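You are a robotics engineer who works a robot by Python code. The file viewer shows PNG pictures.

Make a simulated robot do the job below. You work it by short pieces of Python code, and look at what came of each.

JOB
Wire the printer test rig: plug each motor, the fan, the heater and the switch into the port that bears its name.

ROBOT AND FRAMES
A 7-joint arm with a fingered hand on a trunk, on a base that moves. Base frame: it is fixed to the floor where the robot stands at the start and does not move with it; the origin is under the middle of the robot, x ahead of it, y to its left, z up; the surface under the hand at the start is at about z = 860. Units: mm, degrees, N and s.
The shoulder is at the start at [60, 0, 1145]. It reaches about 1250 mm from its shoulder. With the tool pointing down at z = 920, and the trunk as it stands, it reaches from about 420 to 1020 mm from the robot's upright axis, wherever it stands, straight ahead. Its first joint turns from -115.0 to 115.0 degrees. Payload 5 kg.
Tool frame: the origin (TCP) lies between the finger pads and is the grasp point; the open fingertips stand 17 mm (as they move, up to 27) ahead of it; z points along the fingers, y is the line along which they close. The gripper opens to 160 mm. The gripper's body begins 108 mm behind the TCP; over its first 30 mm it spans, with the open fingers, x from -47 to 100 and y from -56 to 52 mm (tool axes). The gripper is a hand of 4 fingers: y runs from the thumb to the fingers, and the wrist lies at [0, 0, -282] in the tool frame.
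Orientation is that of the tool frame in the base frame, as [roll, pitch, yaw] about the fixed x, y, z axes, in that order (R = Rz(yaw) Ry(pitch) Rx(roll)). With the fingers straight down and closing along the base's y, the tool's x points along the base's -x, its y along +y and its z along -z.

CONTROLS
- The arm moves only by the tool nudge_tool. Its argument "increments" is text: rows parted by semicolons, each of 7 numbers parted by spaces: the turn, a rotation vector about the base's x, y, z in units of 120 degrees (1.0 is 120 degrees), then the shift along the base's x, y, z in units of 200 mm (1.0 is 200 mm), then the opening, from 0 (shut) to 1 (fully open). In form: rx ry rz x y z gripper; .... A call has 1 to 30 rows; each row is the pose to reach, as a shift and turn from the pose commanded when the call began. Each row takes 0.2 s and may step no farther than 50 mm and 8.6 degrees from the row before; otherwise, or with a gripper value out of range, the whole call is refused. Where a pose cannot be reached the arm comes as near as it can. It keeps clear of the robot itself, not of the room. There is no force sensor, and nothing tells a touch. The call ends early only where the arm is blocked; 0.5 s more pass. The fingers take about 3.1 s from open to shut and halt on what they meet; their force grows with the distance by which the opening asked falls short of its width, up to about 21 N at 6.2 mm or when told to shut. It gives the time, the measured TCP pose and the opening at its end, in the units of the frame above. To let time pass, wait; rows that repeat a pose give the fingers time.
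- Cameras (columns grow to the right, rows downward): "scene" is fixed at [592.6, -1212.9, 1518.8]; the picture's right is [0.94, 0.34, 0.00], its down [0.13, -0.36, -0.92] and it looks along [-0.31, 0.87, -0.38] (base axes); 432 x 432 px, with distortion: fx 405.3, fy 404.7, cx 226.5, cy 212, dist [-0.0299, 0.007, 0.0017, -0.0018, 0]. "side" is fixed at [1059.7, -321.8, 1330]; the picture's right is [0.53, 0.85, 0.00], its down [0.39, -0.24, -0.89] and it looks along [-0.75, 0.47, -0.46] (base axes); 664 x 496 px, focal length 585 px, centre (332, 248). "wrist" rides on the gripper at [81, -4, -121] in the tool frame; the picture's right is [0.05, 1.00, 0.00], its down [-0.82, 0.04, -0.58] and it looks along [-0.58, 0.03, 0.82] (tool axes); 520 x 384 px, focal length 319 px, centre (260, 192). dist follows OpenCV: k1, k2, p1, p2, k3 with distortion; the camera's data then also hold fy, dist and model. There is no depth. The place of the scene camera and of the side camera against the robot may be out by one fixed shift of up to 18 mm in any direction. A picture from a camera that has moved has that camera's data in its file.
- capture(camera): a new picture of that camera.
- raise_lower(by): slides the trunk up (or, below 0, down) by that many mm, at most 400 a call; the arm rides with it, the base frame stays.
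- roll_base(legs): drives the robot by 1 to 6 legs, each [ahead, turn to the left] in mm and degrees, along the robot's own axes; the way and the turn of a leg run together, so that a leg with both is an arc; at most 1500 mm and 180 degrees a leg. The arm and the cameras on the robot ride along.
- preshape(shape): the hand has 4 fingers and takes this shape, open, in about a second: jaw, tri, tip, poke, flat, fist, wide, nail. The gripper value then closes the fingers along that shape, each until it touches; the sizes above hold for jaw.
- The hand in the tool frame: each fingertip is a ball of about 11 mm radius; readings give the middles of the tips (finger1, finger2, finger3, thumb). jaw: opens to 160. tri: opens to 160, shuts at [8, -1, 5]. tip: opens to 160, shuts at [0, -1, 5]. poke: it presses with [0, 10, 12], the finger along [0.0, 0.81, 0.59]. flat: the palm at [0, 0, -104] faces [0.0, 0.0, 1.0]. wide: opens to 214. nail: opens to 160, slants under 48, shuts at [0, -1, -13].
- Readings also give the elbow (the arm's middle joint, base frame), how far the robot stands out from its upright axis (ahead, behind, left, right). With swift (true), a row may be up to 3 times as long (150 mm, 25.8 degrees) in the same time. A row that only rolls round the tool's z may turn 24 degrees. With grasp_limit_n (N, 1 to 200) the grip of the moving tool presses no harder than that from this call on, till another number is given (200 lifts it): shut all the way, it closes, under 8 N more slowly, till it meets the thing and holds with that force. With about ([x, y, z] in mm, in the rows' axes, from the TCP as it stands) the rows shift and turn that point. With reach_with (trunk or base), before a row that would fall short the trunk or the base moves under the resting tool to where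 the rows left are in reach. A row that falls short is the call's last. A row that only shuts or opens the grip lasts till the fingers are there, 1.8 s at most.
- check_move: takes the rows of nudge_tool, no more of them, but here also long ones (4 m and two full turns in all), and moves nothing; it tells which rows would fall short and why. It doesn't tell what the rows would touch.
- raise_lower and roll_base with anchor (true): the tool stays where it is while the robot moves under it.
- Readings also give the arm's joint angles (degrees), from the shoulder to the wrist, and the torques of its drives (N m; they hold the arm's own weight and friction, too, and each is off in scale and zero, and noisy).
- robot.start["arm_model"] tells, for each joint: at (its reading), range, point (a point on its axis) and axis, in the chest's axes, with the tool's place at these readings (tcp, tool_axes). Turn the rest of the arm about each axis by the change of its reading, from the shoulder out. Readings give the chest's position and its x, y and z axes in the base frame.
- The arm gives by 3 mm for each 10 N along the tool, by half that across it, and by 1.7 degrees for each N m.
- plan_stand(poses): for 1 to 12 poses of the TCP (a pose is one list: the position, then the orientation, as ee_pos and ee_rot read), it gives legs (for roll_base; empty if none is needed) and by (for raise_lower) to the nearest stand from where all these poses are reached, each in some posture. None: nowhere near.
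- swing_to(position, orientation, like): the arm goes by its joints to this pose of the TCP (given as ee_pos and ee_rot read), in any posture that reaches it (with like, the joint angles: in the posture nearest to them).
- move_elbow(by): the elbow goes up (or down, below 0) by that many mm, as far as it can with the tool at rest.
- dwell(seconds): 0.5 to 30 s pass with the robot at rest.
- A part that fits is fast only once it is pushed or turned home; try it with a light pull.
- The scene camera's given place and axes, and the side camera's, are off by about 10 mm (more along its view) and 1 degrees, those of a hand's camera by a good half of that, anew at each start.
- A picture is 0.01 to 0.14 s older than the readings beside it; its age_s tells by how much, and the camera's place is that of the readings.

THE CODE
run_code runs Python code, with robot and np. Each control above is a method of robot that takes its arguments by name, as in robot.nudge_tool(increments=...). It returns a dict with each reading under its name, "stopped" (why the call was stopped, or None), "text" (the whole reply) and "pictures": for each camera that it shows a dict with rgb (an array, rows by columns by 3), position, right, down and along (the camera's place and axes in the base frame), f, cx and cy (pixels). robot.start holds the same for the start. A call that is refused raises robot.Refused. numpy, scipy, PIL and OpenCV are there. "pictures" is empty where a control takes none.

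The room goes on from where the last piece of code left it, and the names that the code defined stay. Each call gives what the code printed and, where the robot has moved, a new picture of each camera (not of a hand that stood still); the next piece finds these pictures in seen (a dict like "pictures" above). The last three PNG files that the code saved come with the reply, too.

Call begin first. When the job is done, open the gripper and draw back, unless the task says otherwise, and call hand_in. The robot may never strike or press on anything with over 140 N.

Request:
begin()

```text
The code runs in /workdir/runs/start0.
t: 0.0
ee_pos: [625.4, -140.1, 1192.4]
ee_rot: [179.9, 0.0, 180.0]
finger_gap: 160.0
shape: jaw
fingertips: [[30.5, 89.7, 6.8], [-0.2, 90.4, 6.7], [-30.5, 90.0, 6.9], [0.8, -92.4, 4.3]]
joint angles: [30.3, 12.4, 19.1, 102.3, -4.4, 66.0, -99.9]
joint torques: [-0.82, -17.96, 0.61, -17.38, 0.19, 0.11, 0.23]
elbow: [194.5, -60.3, 1626.2]
trunk travel left (down, up): [-500.0, 490.0]
robot x, y, heading: [3.7, -2.1, 0.2]
stands out: [680.0, 310.0, 350.0, 350.0]
chest position: [1.2, -0.2, 1144.9]
chest axes: [[1.0, 0.0, -0.0001], [0.0, 1.0, 0.0], [0.0001, 0.0, 1.0]]
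at 0 s; pictures: scene, wrist, side
```

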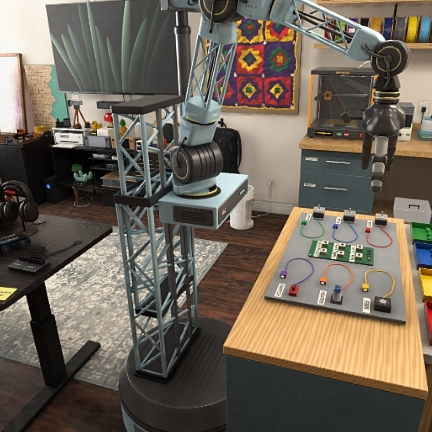

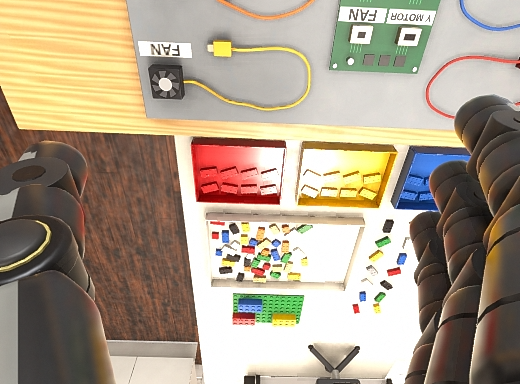

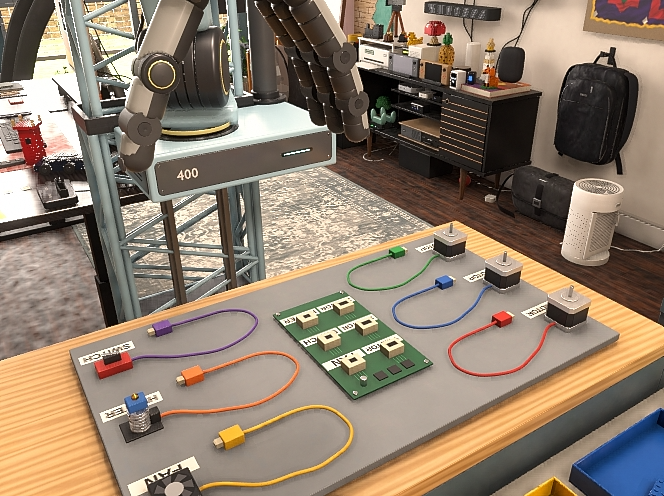

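```python
import pprint
s=robot.start
for k,v in s.items():
    if k!='pictures': print(k, v)
for k,p in s['pictures'].items():
    print(k,{a:(b if a!='rgb' else b.shape) for a,b in p.items()})
from PIL import Image
Image.fromarray(s['pictures']['side']['rgb']).crop((50,200,640,496)).resize((1770,888),Image.LANCZOS).save('a.png')
```

```text
stopped None
text t: 0.0
ee_pos: [625.4, -140.1, 1192.4]
ee_rot: [179.9, 0.0, 180.0]
finger_gap: 160.0
shape: jaw
fingertips: [[30.5, 89.7, 6.8], [-0.2, 90.4, 6.7], [-30.5, 90.0, 6.9], [0.8, -92.4, 4.3]]
joint angles: [30.3, 12.4, 19.1, 102.3, -4.4, 66.0, -99.9]
joint torques: [-0.82, -17.96, 0.61, -17.38, 0.19, 0.11, 0.23]
elbow: [194.5, -60.3, 1626.2]
trunk travel left (down, up): [-500.0, 490.0]
robot x, y, heading: [3.7, -2.1, 0.2]
stands out: [680.0, 310.0, 350.0, 350.0]
chest position: [1.2, -0.2, 1144.9]
chest axes: [[1.0, 0.0, -0.0001], [0.0, 1.0, 0.0], [0.0001, 0.0, 1.0]]
t 0.0
ee_pos [625.4, -140.1, 1192.4]
ee_rot [179.9, 0.0, 180.0]
finger_gap 160.0
shape jaw
fingertips [[30.5, 89.7, 6.8], [-0.2, 90.4, 6.7], [-30.5, 90.0, 6.9], [0.8, -92.4, 4.3]]
joint angles [30.3, 12.4, 19.1, 102.3, -4.4, 66.0, -99.9]
joint torques [-0.82, -17.96, 0.61, -17.38, 0.19, 0.11, 0.23]
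elbow [194.5, -60.3, 1626.2]
trunk travel left (down, up) [-500.0, 490.0]
robot x, y, heading [3.7, -2.1, 0.2]
stands out [680.0, 310.0, 350.0, 350.0]
chest position [1.2, -0.2, 1144.9]
chest axes [[1.0, 0.0, -0.0001], [0.0, 1.0, 0.0], [0.0001, 0.0, 1.0]]
arm_model {'at': [30.35, 12.41, 19.06, 102.29, -4.36, 66.02, -99.94], 'range': [[-112.0, 112.0], [-18.0, 155.0], [-147.0, 147.0], [2.0, 147.0], [-164.0, 164.0], [-115.0, 115.0], [-172.0, 172.0]], 'point': [[59.9, 0.0, -99.9], [59.9, 0.0, 0.1], [87.7, -16.3, 146.3], [194.0, -62.2, 478.8], [343.4, -91.7, 458.3], [625.5, -140.9, 331.0], [625.5, -140.9, 261.0]], 'axis': [[0.0001, 0.0, -1.0], [0.5053, 0.863, 0.0], [0.1854, -0.1086, 0.9766], [0.2023, 0.9768, 0.0702], [0.9001, -0.1573, -0.4063], [0.1724, 0.985, 0.0008], [0.0003, 0.0007, -1.0]], 'slides': [False, False, False, False, False, False, False], 'tcp': [625.5, -140.7, 49.3], 'tool_axes': [[-1.0, -0.0002, -0.0003], [-0.0002, 1.0, 0.0007], [0.0003, 0.0007, -1.0]]}
scene {'position': array([  592.6, -1212.9,  1518.8]), 'right': array([0.941 , 0.3383, 0.    ]), 'down': array([ 0.1301, -0.3618, -0.9232]), 'along': array([-0.3123,  0.8687, -0.3844]), 'f': 405.3, 'cx': 226.5, 'cy': 212.0, 'fy': 404.7, 'dist': array([-0.0299,  0.007 ,  0.0017, -0.0018,  0.    ]), 'model': 'radial', 'age_s': 0.047, 'rgb': (432, 432, 3)}
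wrist {'position': array([ 544.7, -146.2, 1316.4]), 'right': array([-0.0515,  0.9987,  0.0018]), 'down': array([0.8155, 0.041 , 0.5773]), 'along': array([ 0.5765,  0.0312, -0.8165]), 'f': 318.9, 'cx': 260.0, 'cy': 192.0, 'age_s': 0.023, 'rgb': (384, 520, 3)}
side {'position': array([1059.7, -321.8, 1330. ]), 'right': array([0.5299, 0.8481, 0.    ]), 'down': array([ 0.3899, -0.2436, -0.8881]), 'along': array([-0.7531,  0.4706, -0.4597]), 'f': 585.2, 'cx': 332.0, 'cy': 248.0, 'age_s': 0.05, 'rgb': (496, 664, 3)}
at 0 s; pictures: a.png
```

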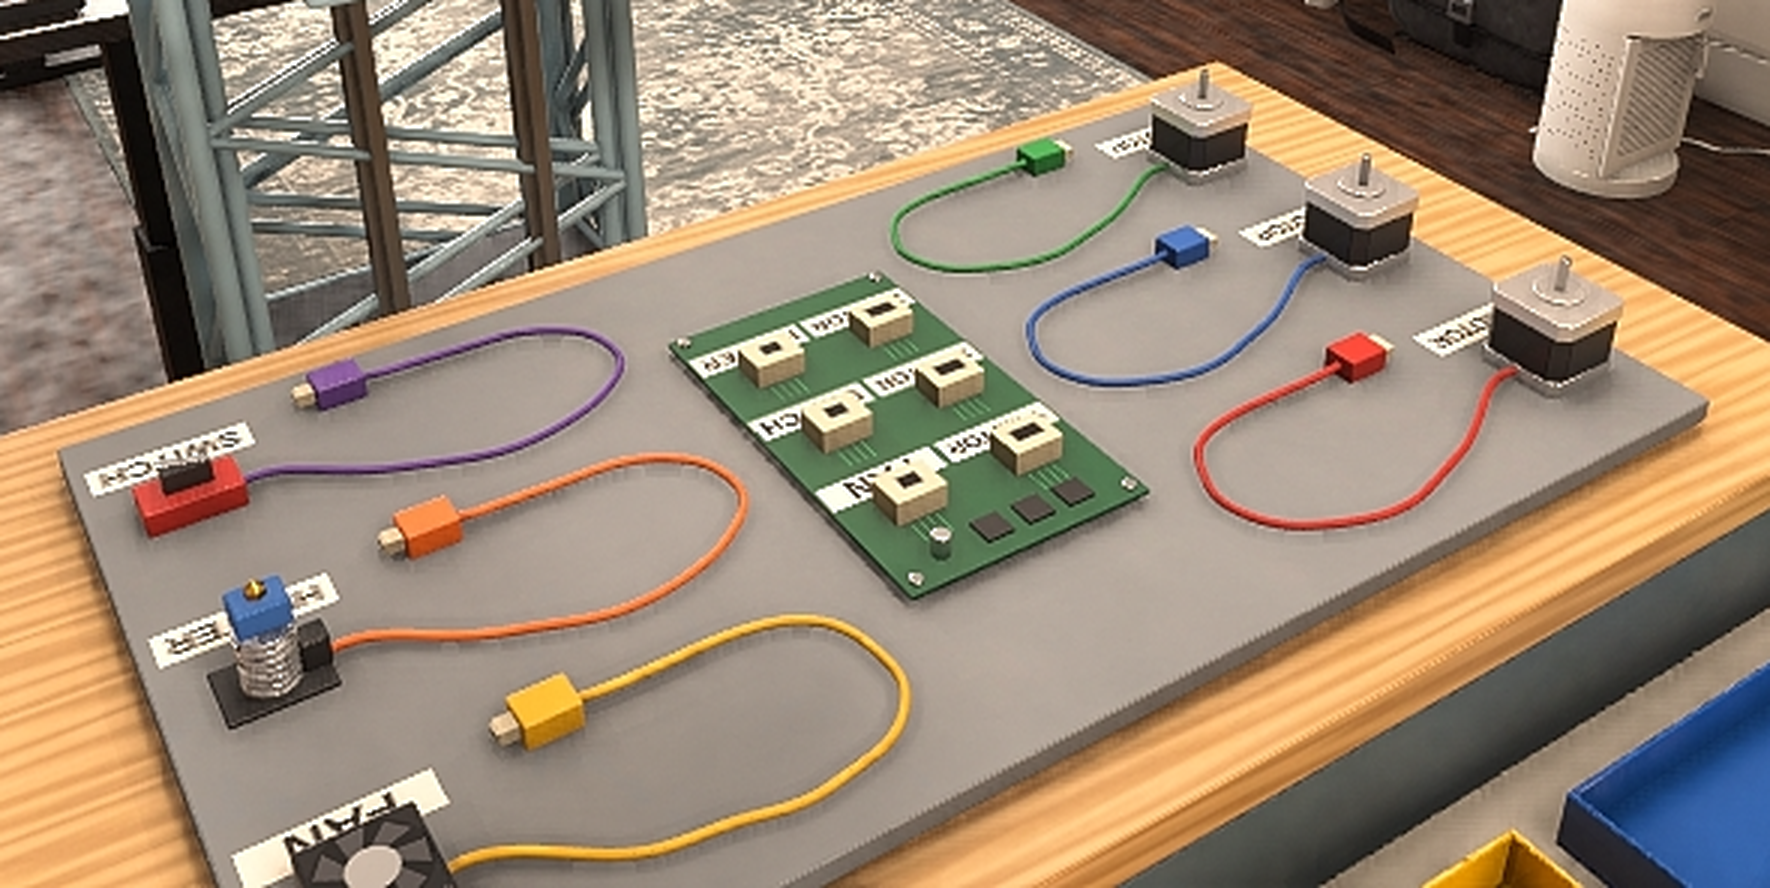

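```python
import numpy as np, cv2, time
from scipy.spatial.transform import Rotation as Rot
from PIL import Image, ImageDraw
np.set_printoptions(precision=2,suppress=True,linewidth=150)
def RE(e): return Rot.from_euler('xyz',e,degrees=True).as_matrix()
def ER(R): return Rot.from_matrix(R).as_euler('xyz',degrees=True)
def RV(v): return Rot.from_rotvec(np.array(v,float),degrees=True).as_matrix()
class S: pass
st=S(); st.p=np.array(s['ee_pos'],float); st.R=RE(s['ee_rot']); st.g=1.0; st.last=s
def rows_for(wps,step=40,ang=7.5):
    rows=[];p0=st.p.copy();R0=st.R.copy();pc,Rc,gc=p0,R0,st.g
    for (p,R,g) in wps:
        p=pc if p is None else np.array(p,float); R=Rc if R is None else R; g=gc if g is None else g
        rv=Rot.from_matrix(R@Rc.T).as_rotvec(degrees=True)
        n=max(1,int(np.ceil(np.linalg.norm(p-pc)/step)),int(np.ceil(np.linalg.norm(rv)/ang)))
        for i in range(1,n+1):
            f=i/n; rows.append((pc+(p-pc)*f,RV(rv*f)@Rc,g))
        pc,Rc,gc=p,R,g
    return rows
def fmt(rows):
    out=[]
    for p,R,g in rows:
        rv=Rot.from_matrix(R@st.R.T).as_rotvec(degrees=True)/120
        d=(p-st.p)/200
        out.append(' '.join('%.5f'%x for x in [*rv,*d,g]))
    return '; '.join(out)
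def rep(r):
    print('t',r['t'],'pos',r['ee_pos'],'rot',r['ee_rot'],'gap',r['finger_gap'],'stop',r['stopped'],'q',r['joint angles'])
def run(rows,quiet=False,**kw):
    r=None
    for i in range(0,len(rows),30):
        ch=rows[i:i+30]
        r=robot.nudge_tool(increments=fmt(ch),**kw)
        st.last=r
        st.p,st.R,st.g=ch[-1][0].copy(),ch[-1][1].copy(),ch[-1][2]
        err=np.linalg.norm(np.array(r['ee_pos'])-st.p)
        if r['stopped'] or err>8:
            print('!!!',err,r['text']); 
            st.p=np.array(r['ee_pos'],float); st.R=RE(r['ee_rot'])
            raise RuntimeError('stopped')
    if not quiet: rep(r)
    return r
def go(p=None,R=None,g=None,step=40,ang=7.5,**kw):
    return run(rows_for([(p,R,g)],step,ang),**kw)
def sync(r):
    st.last=r; st.p=np.array(r['ee_pos'],float); st.R=RE(r['ee_rot'])
def cap(c='wrist'):
    r=robot.capture(camera=c); p=dict(r['pictures'][c]); 
    L=r if 'ee_pos' in r else st.last
    p['ee_pos']=np.array(L['ee_pos']); p['ee_R']=RE(L['ee_rot']); return p
def ray(c,u,v):
    d=c['along']+c['right']*(u-c['cx'])/c['f']+c['down']*(v-c['cy'])/c.get('fy',c['f']); return d/np.linalg.norm(d)
def onz(c,u,v,z):
    d=ray(c,u,v); return c['position']+d*(z-c['position'][2])/d[2]
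def proj(c,P):
    d=np.array(P,float)-c['position']; z=d@c['along']
    return np.stack([c['cx']+c['f']*(d@c['right'])/z,c['cy']+c.get('fy',c['f'])*(d@c['down'])/z],-1)
def show(c,name='a.png',box=None,k=3):
    im=Image.fromarray(c['rgb'])
    if box: im=im.crop(box)
    im.resize((int(im.width*k),int(im.height*k)),Image.LANCZOS).save(name)
R0=RE([180,0,180])
Rv=RV([0,25,0])@R0
print(robot.check_move(increments=fmt(rows_for([([520,0,1130],Rv,None)])))['text'])
r=go([520,0,1130],Rv)
print(r.keys(), r['pictures'].keys())
c1=cap(); print({a:b for a,b in c1.items() if a!='rgb'}); show(c1)
```

```text
every row is in reach
fingertips at the last pose, as now bent (base frame): [[490.0, 89.0, 1138.0], [517.0, 89.0, 1125.0], [544.0, 89.0, 1113.0], [519.0, -93.0, 1128.0]]
t 1.5 pos [522.6, 1.2, 1132.2] rot [-179.5, -24.8, 180.0] gap 160.0 stop None q [19.0, 16.8, 23.0, 108.8, -5.1, 80.5, -83.5]
dict_keys(['stopped', 'text', 't', 'ee_pos', 'ee_rot', 'finger_gap', 'shape', 'fingertips', 'joint angles', 'joint torques', 'elbow', "joints allow a turn about the tool's z of", 'trunk travel left (down, up)', 'robot x, y, heading', 'stands out', 'chest position', 'chest axes', 'pictures']) dict_keys([])
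{'position': array([ 499. ,   -2.2, 1276.3]), 'right': array([-0.05,  1.  ,  0.01]), 'down': array([0.98, 0.05, 0.18]), 'along': array([ 0.18,  0.02, -0.98]), 'f': 318.9, 'cx': 260.0, 'cy': 192.0, 'age_s': 0.024, 'ee_pos': array([ 522.6,    1.2, 1132.2]), 'ee_R': array([[-0.91, -0.  , -0.42],
       [ 0.  ,  1.  , -0.01],
       [ 0.42, -0.01, -0.91]])}
at 2 s; pictures: scene, wrist, side, a.png
```

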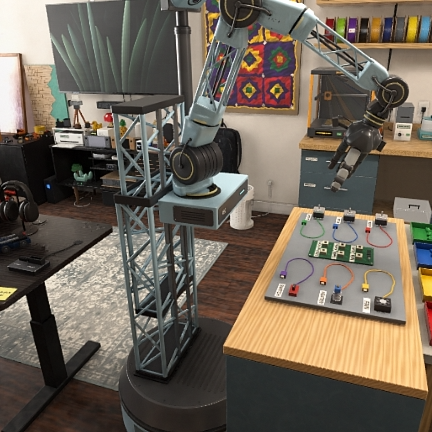

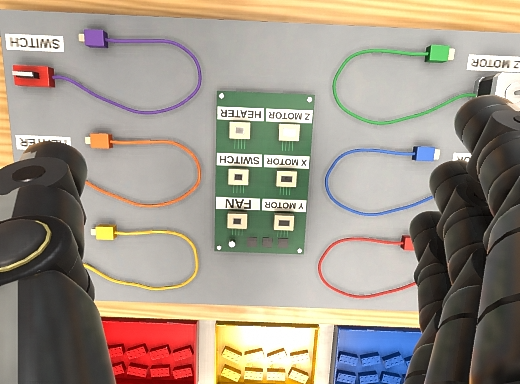

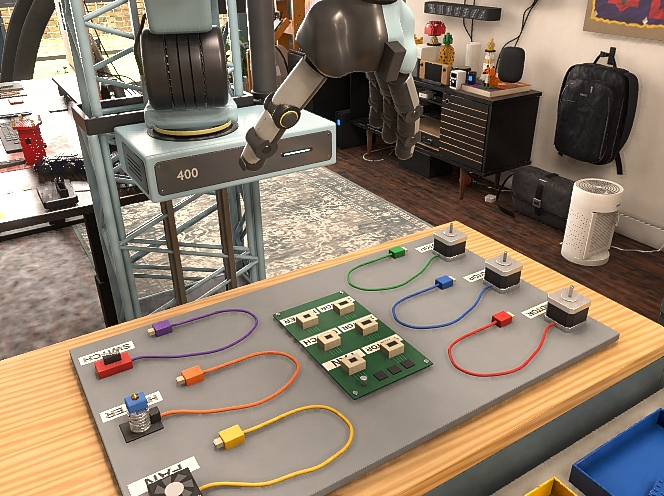

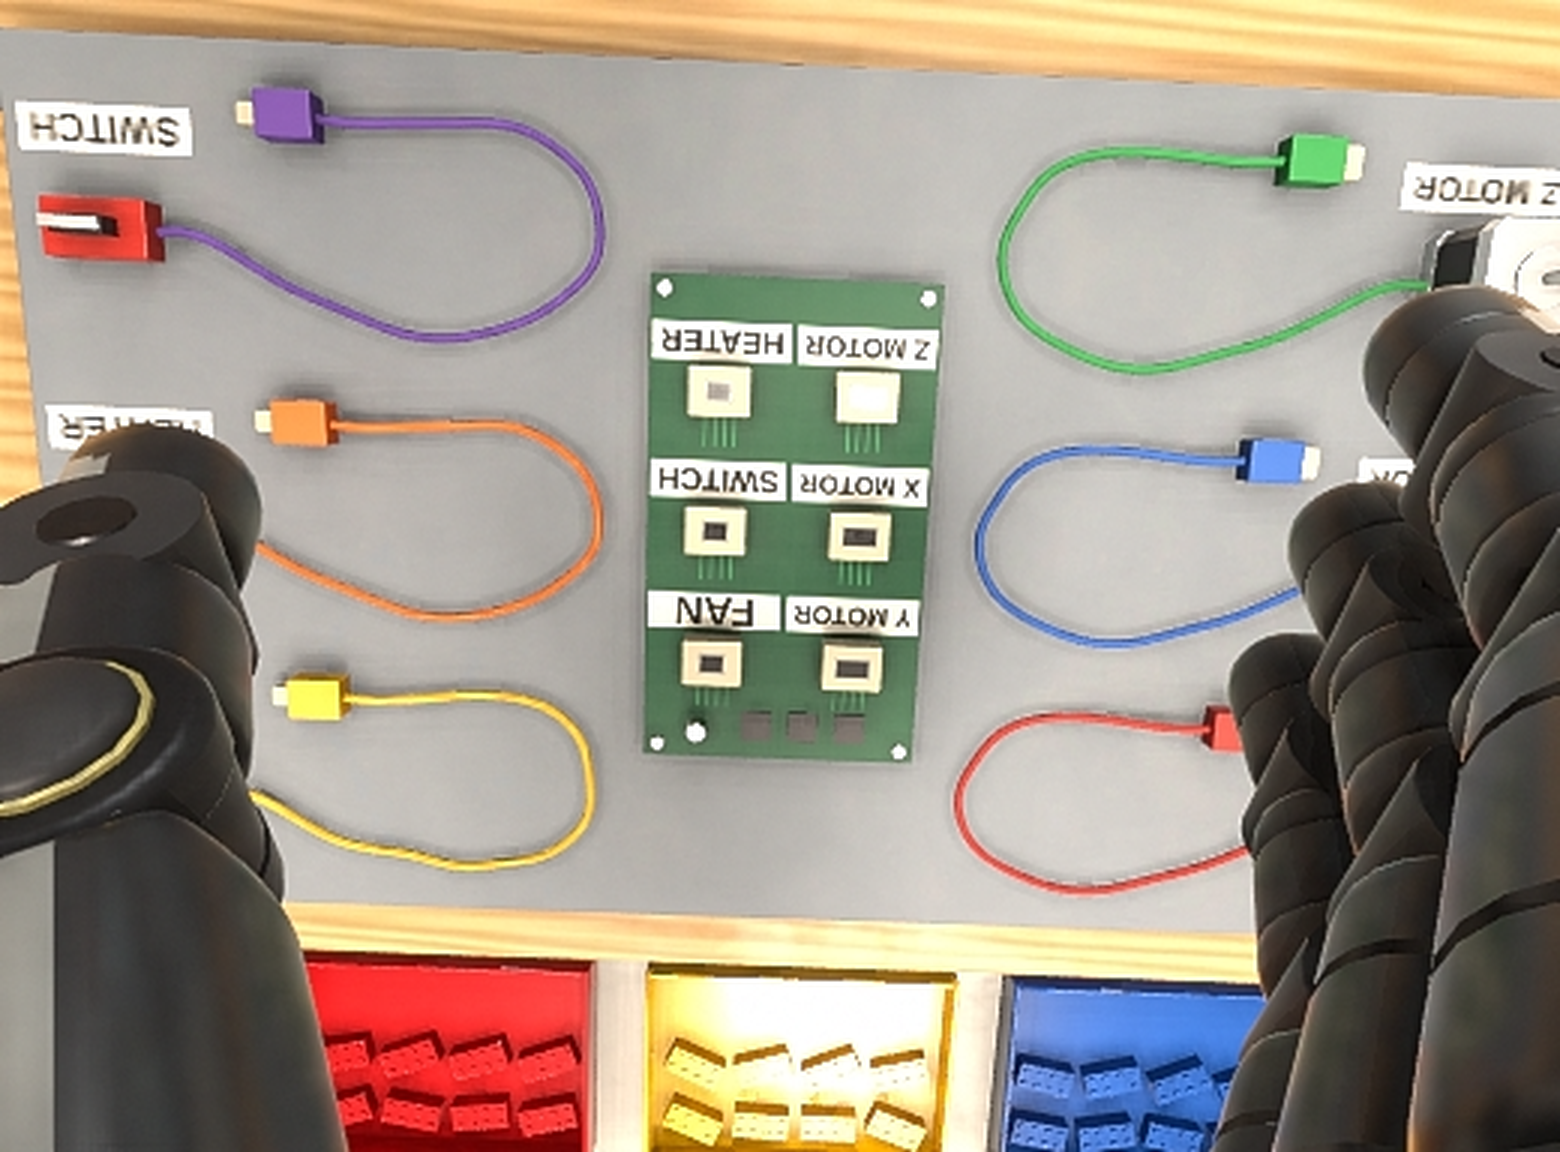

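```python
views={'c1':c1}
def look(name,p,R):
    go(p,R); robot.dwell(seconds=0.5); c=cap(); views[name]=c; return c
c=look('m',[530,190,1080],Rv); show(c,'a.png',k=2.5)
c=look('b1',[550,0,960],Rv); show(c,'b.png',k=3)
c=look('b2',[540,0,960],R0); show(c,'c.png',k=3)
for k,c in views.items():
    R=c['ee_R']; print(k,c['ee_pos'],R.T@(c['position']-c['ee_pos']),R.T@c['along']*100,R.T@c['right']*100)
print(st.last['text'])
```

```text
t 3.0 pos [531.0, 190.3, 1083.5] rot [-179.7, -25.0, -179.9] gap 160.0 stop None q [4.2, 24.9, 28.1, 105.5, -1.9, 75.5, -65.3]
t 5.1 pos [551.5, 1.7, 961.6] rot [179.8, -25.0, -179.8] gap 160.0 stop None q [16.4, 32.4, 20.7, 111.1, -10.2, 64.0, -79.7]
t 6.8 pos [541.6, -0.9, 962.2] rot [-179.8, 0.2, -180.0] gap 160.0 stop None q [18.8, 18.8, 21.2, 129.3, -12.3, 33.5, -78.3]
c1 [ 522.6    1.2 1132.2] [  81.87   -4.46 -120.88] [-57.68   2.87  81.63] [ 4.98 99.87  0.01]
m [ 531.   190.3 1083.5] [  80.42   -6.59 -120.58] [-57.82   3.42  81.52] [ 5.23 99.86 -0.48]
b1 [551.5   1.7 961.6] [  80.36   -5.1  -119.78] [-57.87   2.59  81.52] [ 5.06 99.88  0.43]
b2 [541.6  -0.9 962.2] [  82.38   -4.02 -120.67] [-57.53   3.26  81.73] [ 5.19 99.87 -0.33]
t: 6.8
ee_pos: [541.6, -0.9, 962.2]
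ee_rot: [-179.8, 0.2, -180.0]
finger_gap: 160.0
shape: jaw
fingertips: [[30.1, 90.5, 6.0], [0.0, 91.0, 6.1], [-29.7, 89.7, 6.0], [0.8, -92.4, 4.3]]
joint angles: [18.8, 18.8, 21.2, 129.3, -12.3, 33.5, -78.3]
joint torques: [1.18, -18.26, 1.84, -11.2, 0.33, 0.06, 0.13]
elbow: [254.3, -47.4, 1605.9]
joints allow a turn about the tool's z of: [320.0, -140.0]
trunk travel left (down, up): [-500.0, 490.0]
robot x, y, heading: [3.7, -2.1, 0.2]
stands out: [603.0, 310.0, 350.0, 350.0]
chest position: [1.4, -0.3, 1144.9]
chest axes: [[1.0, 0.0, -0.0002], [0.0, 1.0, 0.0001], [0.0002, -0.0001, 1.0]]
at 7 s; pictures: scene, wrist, side, a.png, b.png, c.png
```

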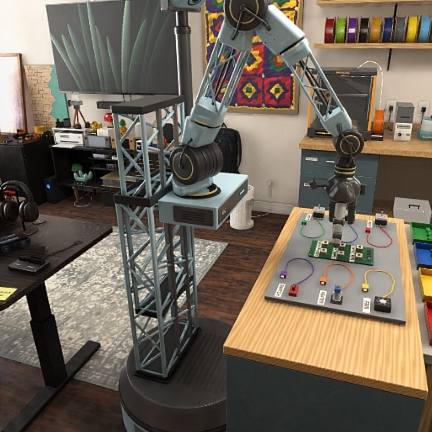

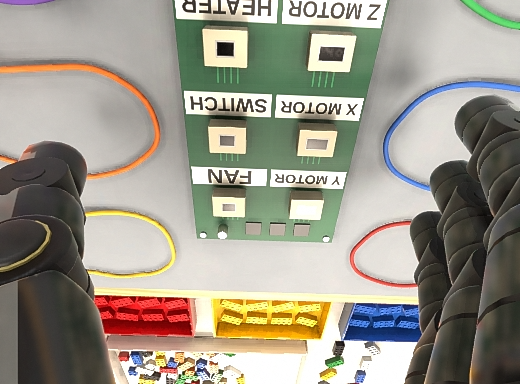

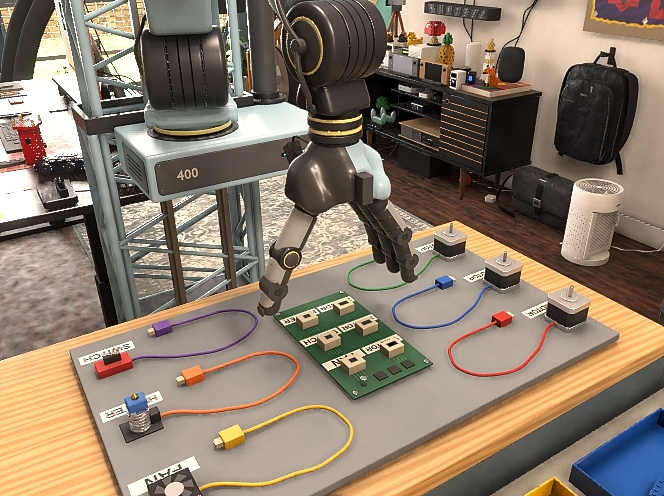

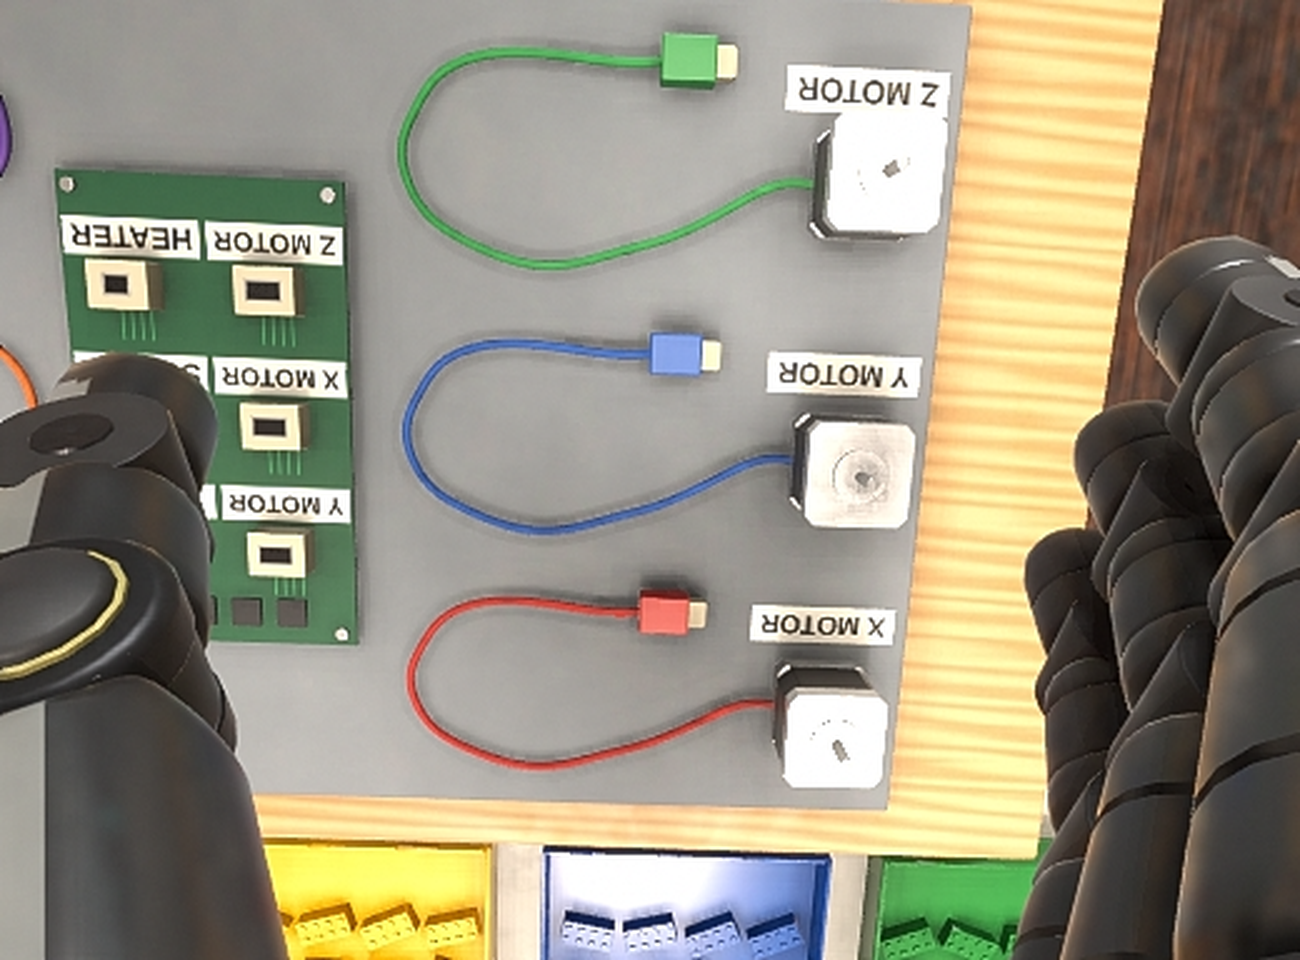

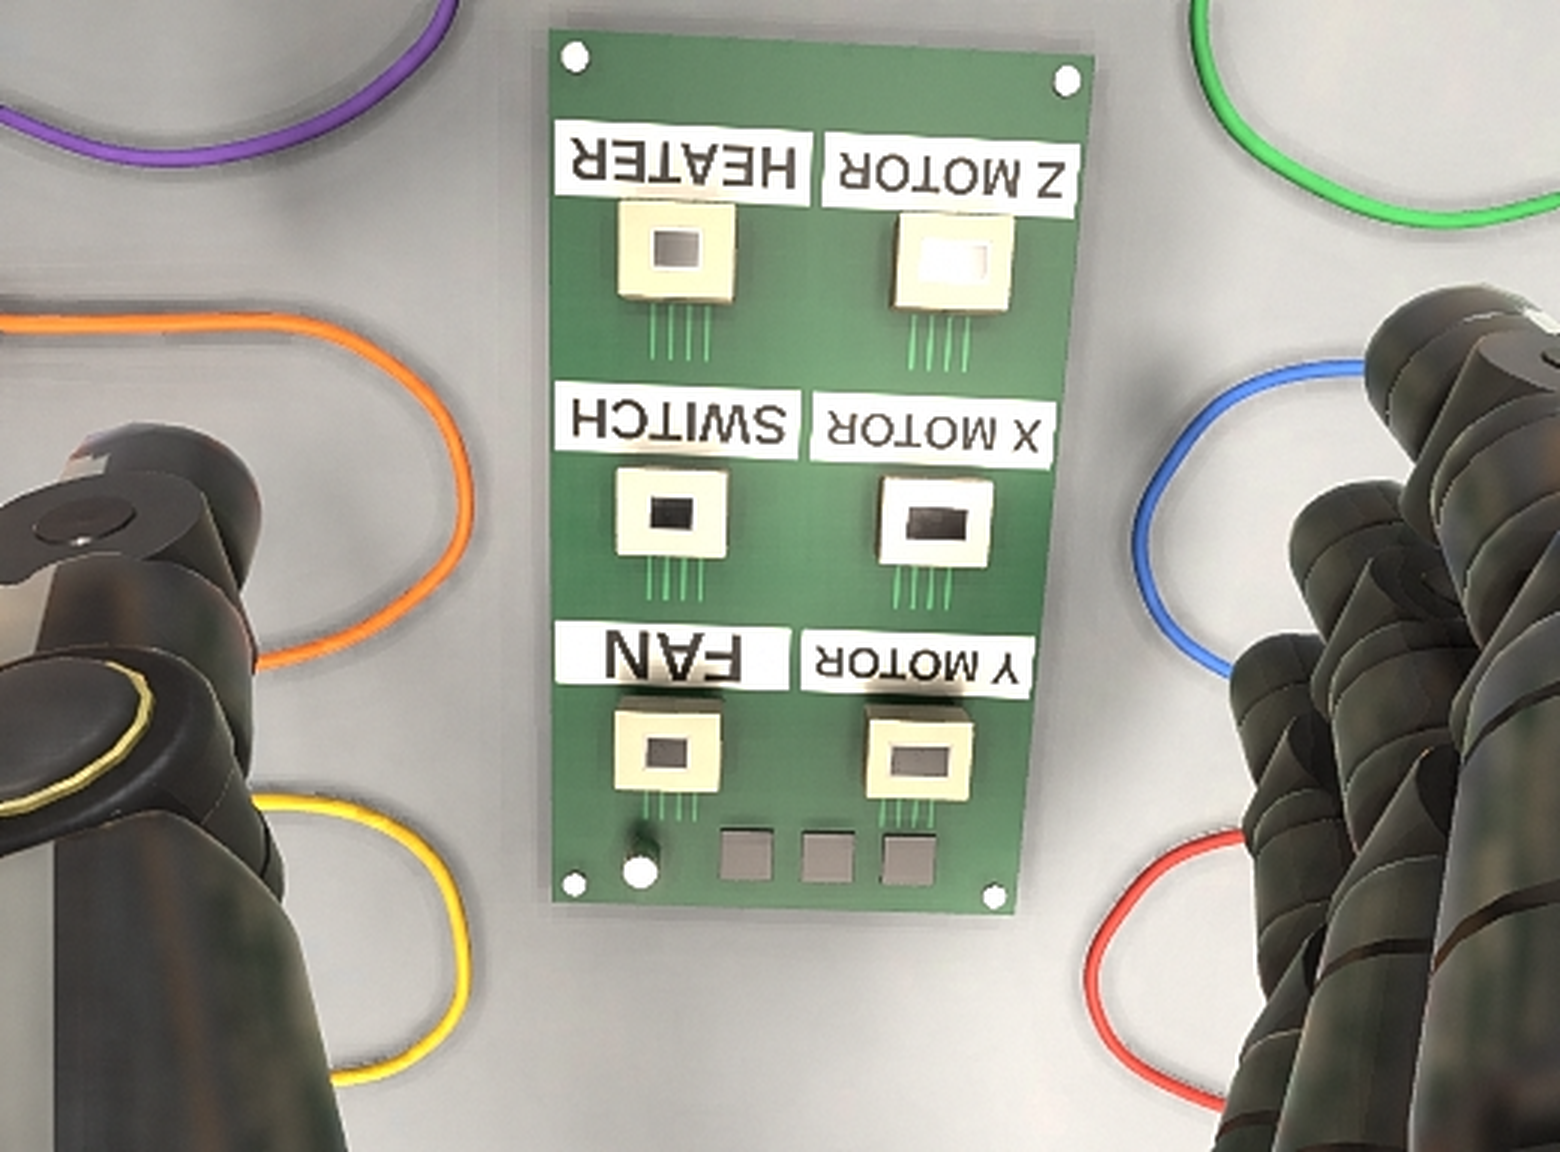

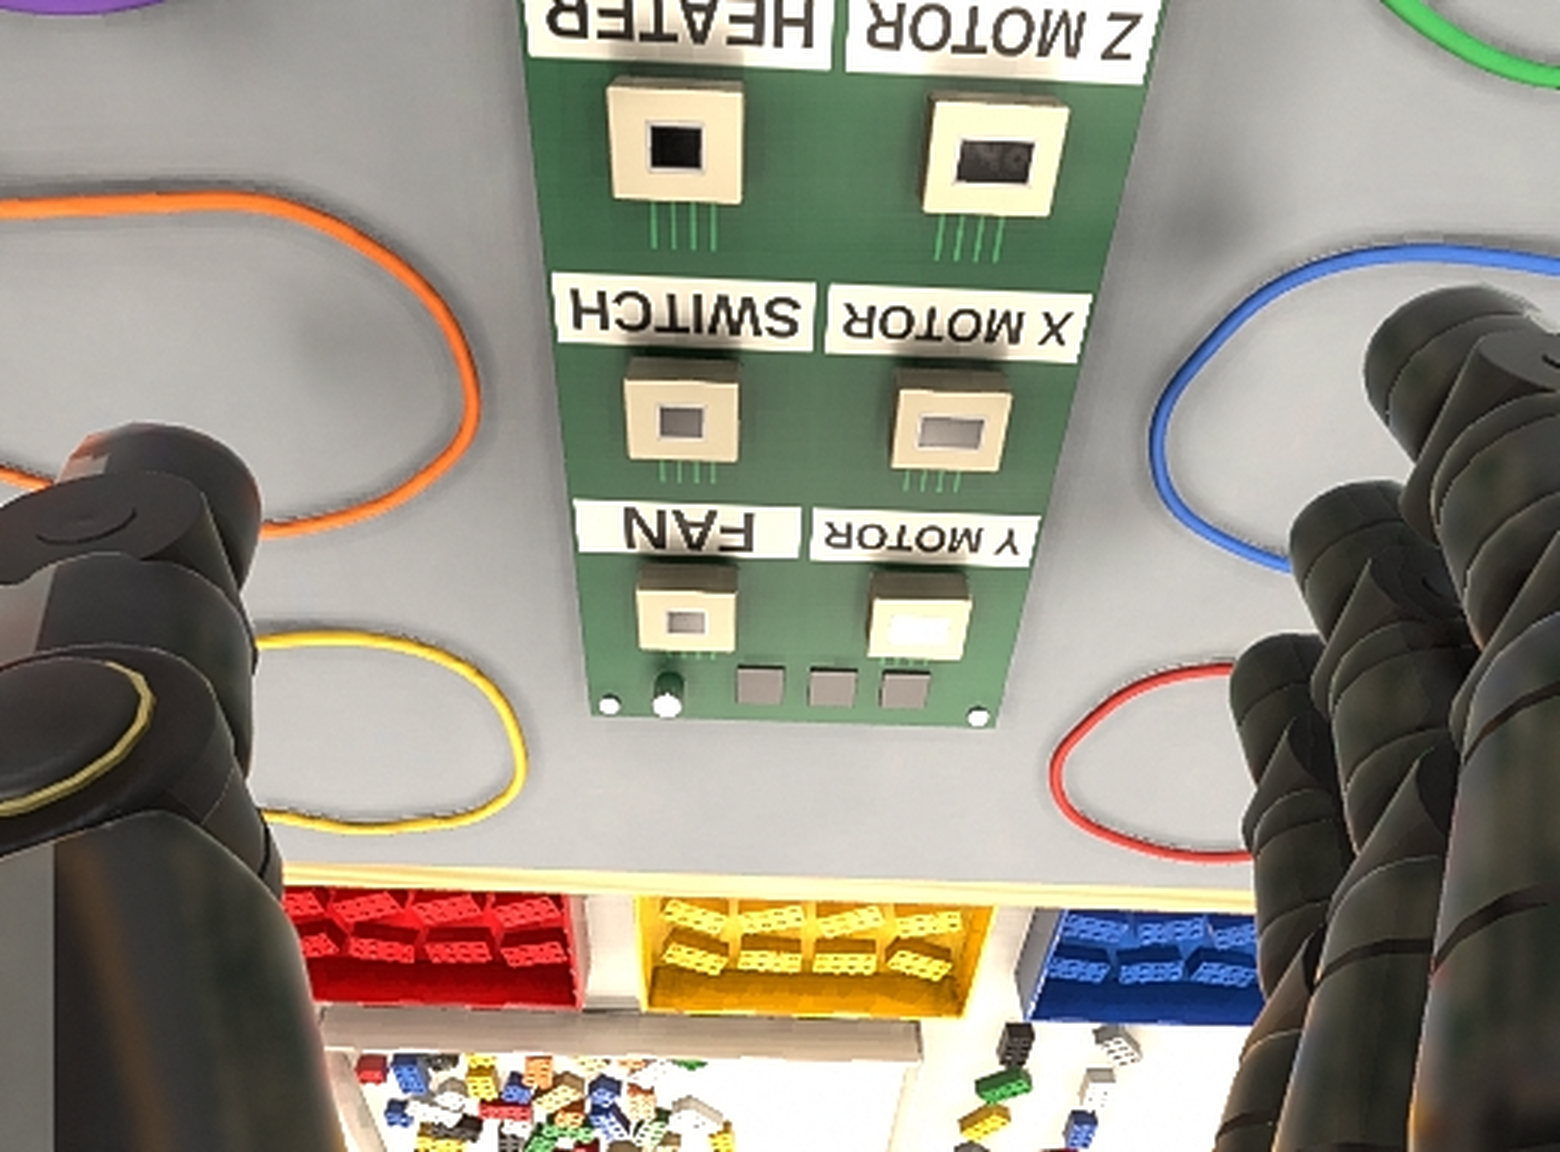

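```python
for k,(p,R) in dict(c1=([520,0,1130],Rv),m=([530,190,1080],Rv),b1=([550,0,960],Rv),b2=([540,0,960],R0)).items():
    views[k]['cp']=np.array(p,float); views[k]['cR']=R
_cap=cap
def cap(c='wrist'):
    p=_cap(c); p['cp']=st.p.copy(); p['cR']=st.R.copy(); return p
go([620,-60,1020],RV([0,0,-32])@R0)
ims=[]
for sh in ['nail','tip']:
    r=robot.preshape(shape=sh); st.g=1.0; print(sh,r['fingertips'],r['finger_gap'],r['ee_pos'])
    for g in [0.3,0.2,0.125,0.0]:
        r=go(g=g,quiet=True); r=robot.dwell(seconds=1.0); print(sh,g,r['finger_gap'],r['fingertips'])
        if g==0.125:
            a=cap('side'); b=cap('wrist'); ims.append((a,b))
W=Image.new('RGB',(1600,1400))
for i,(a,b) in enumerate(ims):
    W.paste(Image.fromarray(a['rgb']).crop((150,0,450,300)).resize((700,700),Image.LANCZOS),(0,700*i))
    W.paste(Image.fromarray(b['rgb']).resize((900,665),Image.LANCZOS),(700,700*i))
W.save('a.png')
```

```text
t 8.8 pos [619.7, -58.6, 1022.0] rot [-180.0, 0.1, 148.0] gap 160.0 stop None q [17.9, 20.0, 14.0, 115.8, -6.7, 44.9, -57.9]
nail [[30.0, 122.5, -11.5], [0.0, 91.0, 6.1], [-29.7, 122.2, -12.3], [0.2, -93.3, 3.0]] 160.0 [619.6, -58.7, 1021.9]
nail 0.3 48.8 [[29.9, 120.8, -10.8], [0.1, 35.0, -11.0], [-30.2, 120.7, -10.7], [0.3, -36.5, -12.8]]
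nail 0.2 31.2 [[29.7, 123.9, -15.4], [-0.1, 27.0, -10.6], [-30.5, 123.8, -15.4], [0.7, -28.7, -13.8]]
nail 0.125 19.9 [[29.6, 122.1, -11.6], [-0.1, 21.0, -11.4], [-30.3, 122.5, -12.0], [-0.3, -23.5, -14.1]]
nail 0.0 0.0 [[29.8, 96.5, 2.5], [-0.1, 5.4, -12.1], [-29.4, 96.8, 2.6], [0.2, -11.3, -14.8]]
tip [[29.7, 121.8, -13.1], [0.3, 86.9, 7.2], [-29.8, 122.6, -12.8], [-0.2, -86.0, 6.7]] 159.0 [619.6, -58.6, 1021.9]
tip 0.3 48.9 [[30.1, 125.7, -15.0], [-0.1, 34.5, 6.7], [-29.9, 125.4, -14.9], [0.1, -37.7, 4.6]]
tip 0.2 32.1 [[29.8, 121.9, -11.7], [0.0, 25.8, 6.1], [-29.3, 121.8, -11.3], [-0.4, -28.0, 4.0]]
tip 0.125 19.7 [[30.2, 124.9, -15.4], [0.7, 19.3, 6.7], [-29.8, 124.8, -14.7], [-0.2, -23.0, 4.6]]
tip 0.0 0.0 [[30.1, 100.2, 3.1], [1.0, 6.4, 5.9], [-29.6, 99.0, 3.3], [0.4, -10.6, 3.4]]
at 32 s; pictures: scene, wrist, side, a.png
```

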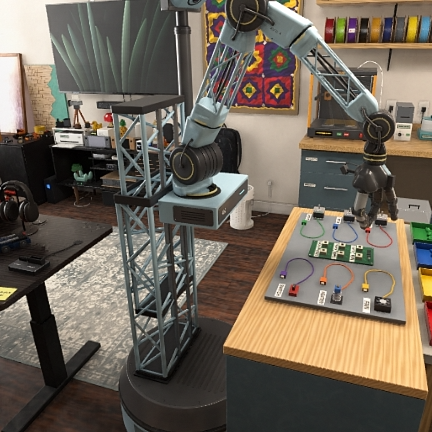

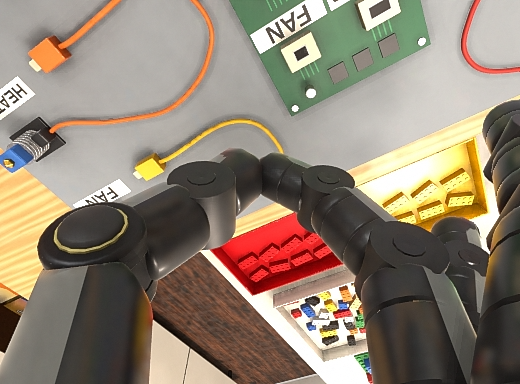

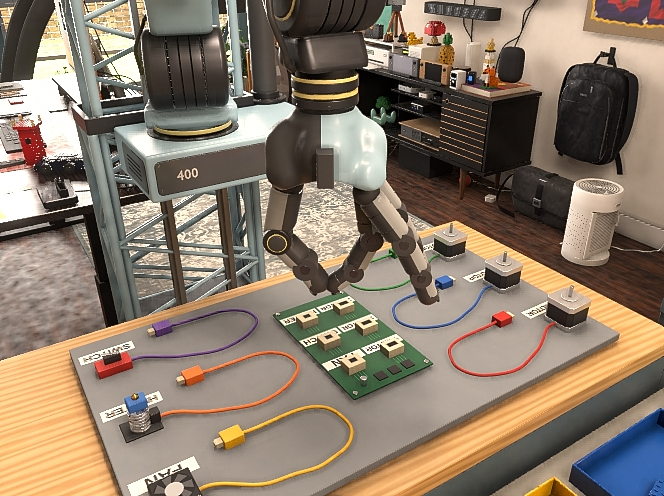

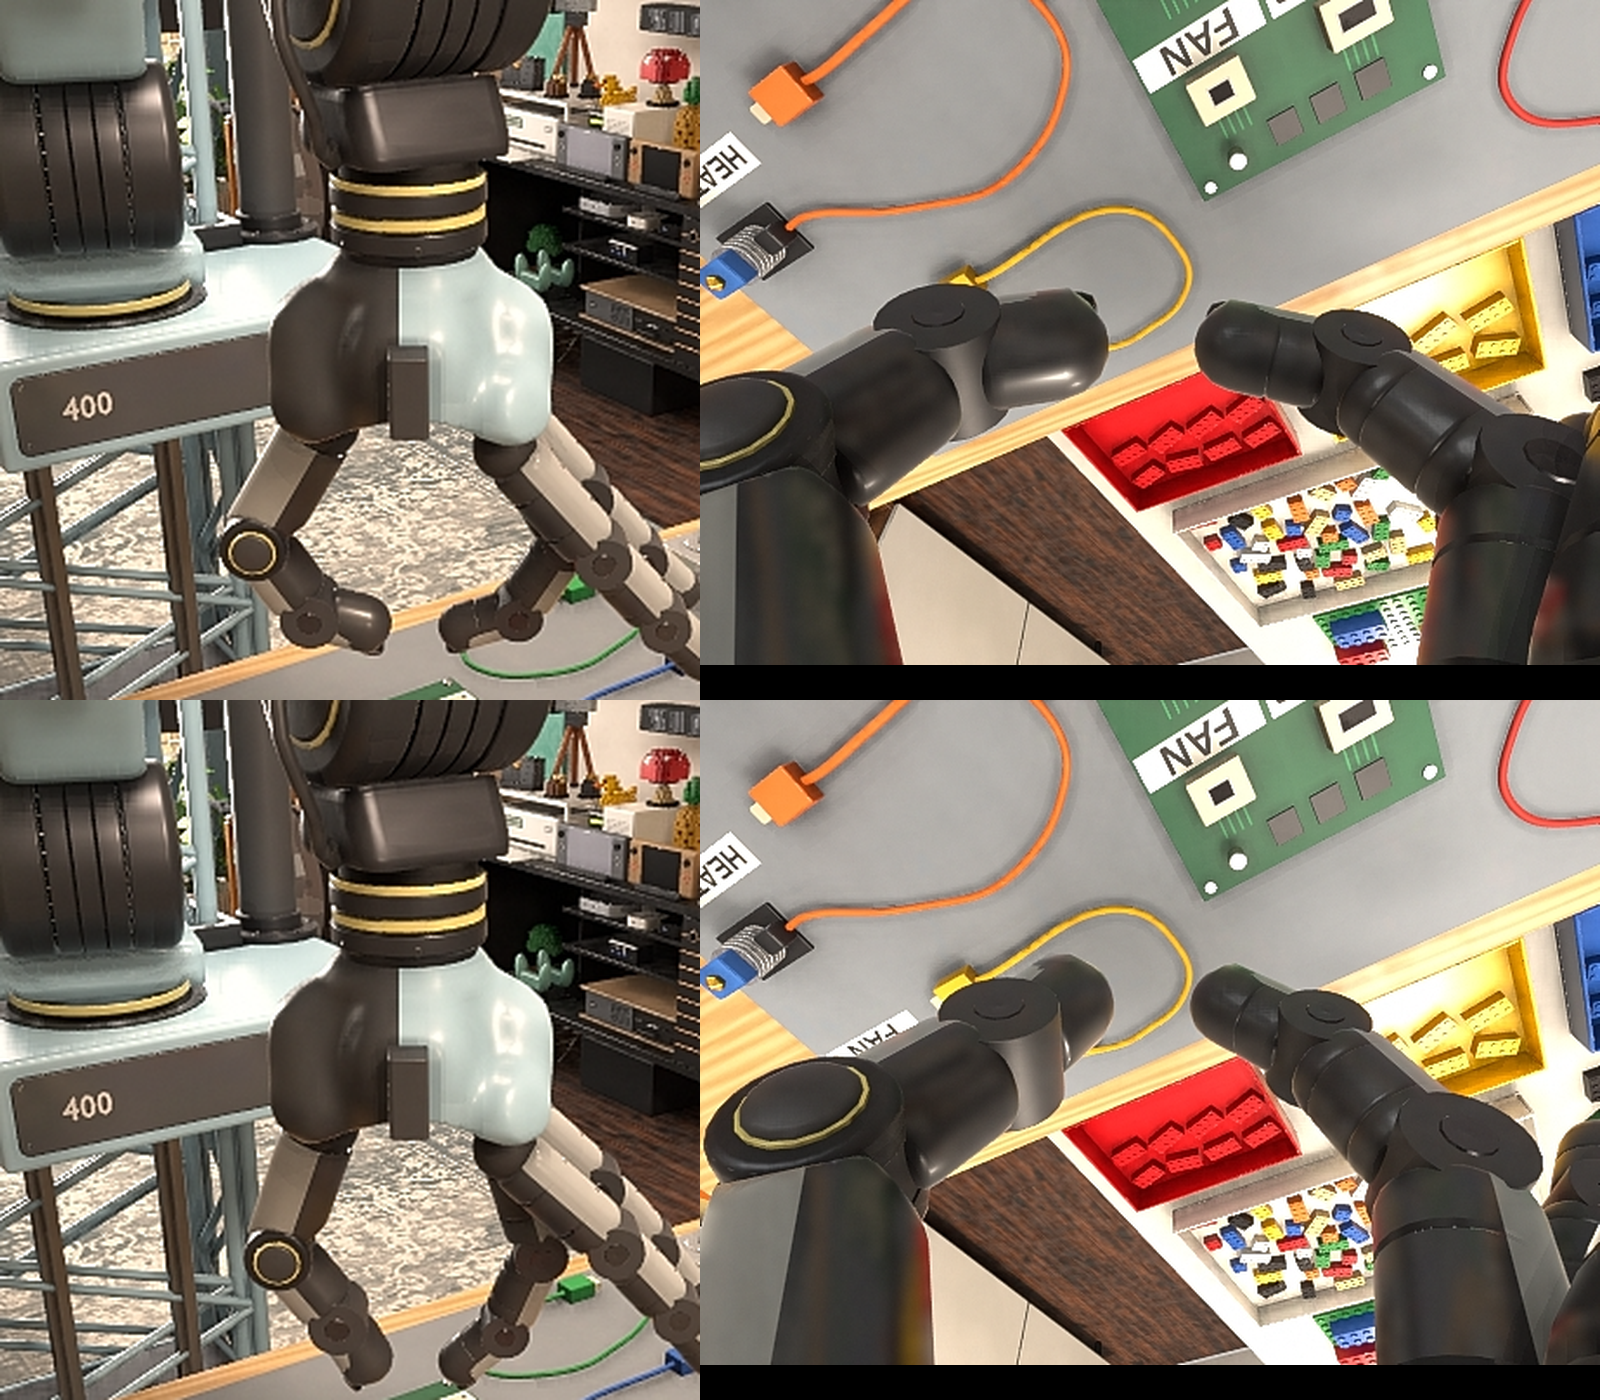

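```python
def Rins(phi): return RV([0,phi,0])@R0
def Rpick(a,th):
    a=np.array([a[0],a[1],0.]);a/=np.linalg.norm(a);Z=np.array([0,0,1.]);s_,c_=np.sin(np.radians(th)),np.cos(np.radians(th))
    z=a*s_-Z*c_; x=-a*c_-Z*s_; return np.stack([x,np.cross(z,x),z],1)
go(g=1.0)
def chk(wps): print(robot.check_move(increments=fmt(rows_for(wps,step=200,ang=25)))['text'])
for x in (415,645):
    chk([([x,-180,950],Rpick([0,-1],32),None),([x,-180,880],None,None),([x,-180,930],None,None),([560,-25,930],Rins(58),None),([560,-25,890],None,None)])
    chk([([x,190,950],Rpick([0,1],32),None),([x,190,880],None,None),([x,190,930],None,None),([560,25,930],Rins(58),None),([560,25,890],None,None)])
c=look('b3',[545,0,950],Rins(56)); show(c,'a.png',k=3)
c=look('b4',[560,30,980],RV([0,0,80])@Rins(10)); show(c,'b.png',k=3)
c=look('b5',[560,-30,980],RV([0,0,-80])@Rins(10)); show(c,'c.png',k=3)
```

```text
t 33.3 pos [619.6, -58.7, 1021.9] rot [-180.0, 0.1, 148.2] gap 159.4 stop None q [17.9, 19.9, 14.0, 115.9, -6.8, 44.8, -57.9]
every row is in reach
fingertips at the last pose, as now bent (base frame): [[557.0, 99.0, 925.0], [555.0, 64.0, 889.0], [589.0, 99.0, 874.0], [557.0, -119.0, 890.0]]
would fall short: row 7 (row 7: joint 4 at its end (1 is at the shoulder); short by 40.0 mm and 0.0 degrees; another posture of the arm reaches the last pose; with reach_with the robot looks for a place from which the rows are in reach)
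fingertips at the last pose, as now bent (base frame): [[557.0, 149.0, 925.0], [555.0, 114.0, 889.0], [589.0, 149.0, 874.0], [557.0, -69.0, 890.0]]
every row is in reach
fingertips at the last pose, as now bent (base frame): [[557.0, 99.0, 925.0], [555.0, 64.0, 889.0], [589.0, 99.0, 874.0], [557.0, -119.0, 890.0]]
every row is in reach
fingertips at the last pose, as now bent (base frame): [[557.0, 149.0, 925.0], [555.0, 114.0, 889.0], [589.0, 149.0, 874.0], [557.0, -69.0, 890.0]]
t 35.6 pos [543.4, -1.1, 951.6] rot [-179.7, -56.0, -179.9] gap 159.3 stop None q [13.6, 50.1, 19.6, 93.7, -9.2, 95.0, -78.8]
t 39.1 pos [560.4, 28.3, 983.2] rot [-179.9, -10.3, -99.9] gap 159.3 stop None q [27.3, 24.4, 42.4, 124.0, -35.9, 47.7, -130.2]
t 44.4 pos [560.5, -29.4, 981.7] rot [-179.9, -9.8, 99.8] gap 159.3 stop None q [20.9, 19.6, 14.1, 124.0, 7.4, 40.2, -23.0]
at 45 s; pictures: scene, wrist, side, a.png, b.png, c.png
```

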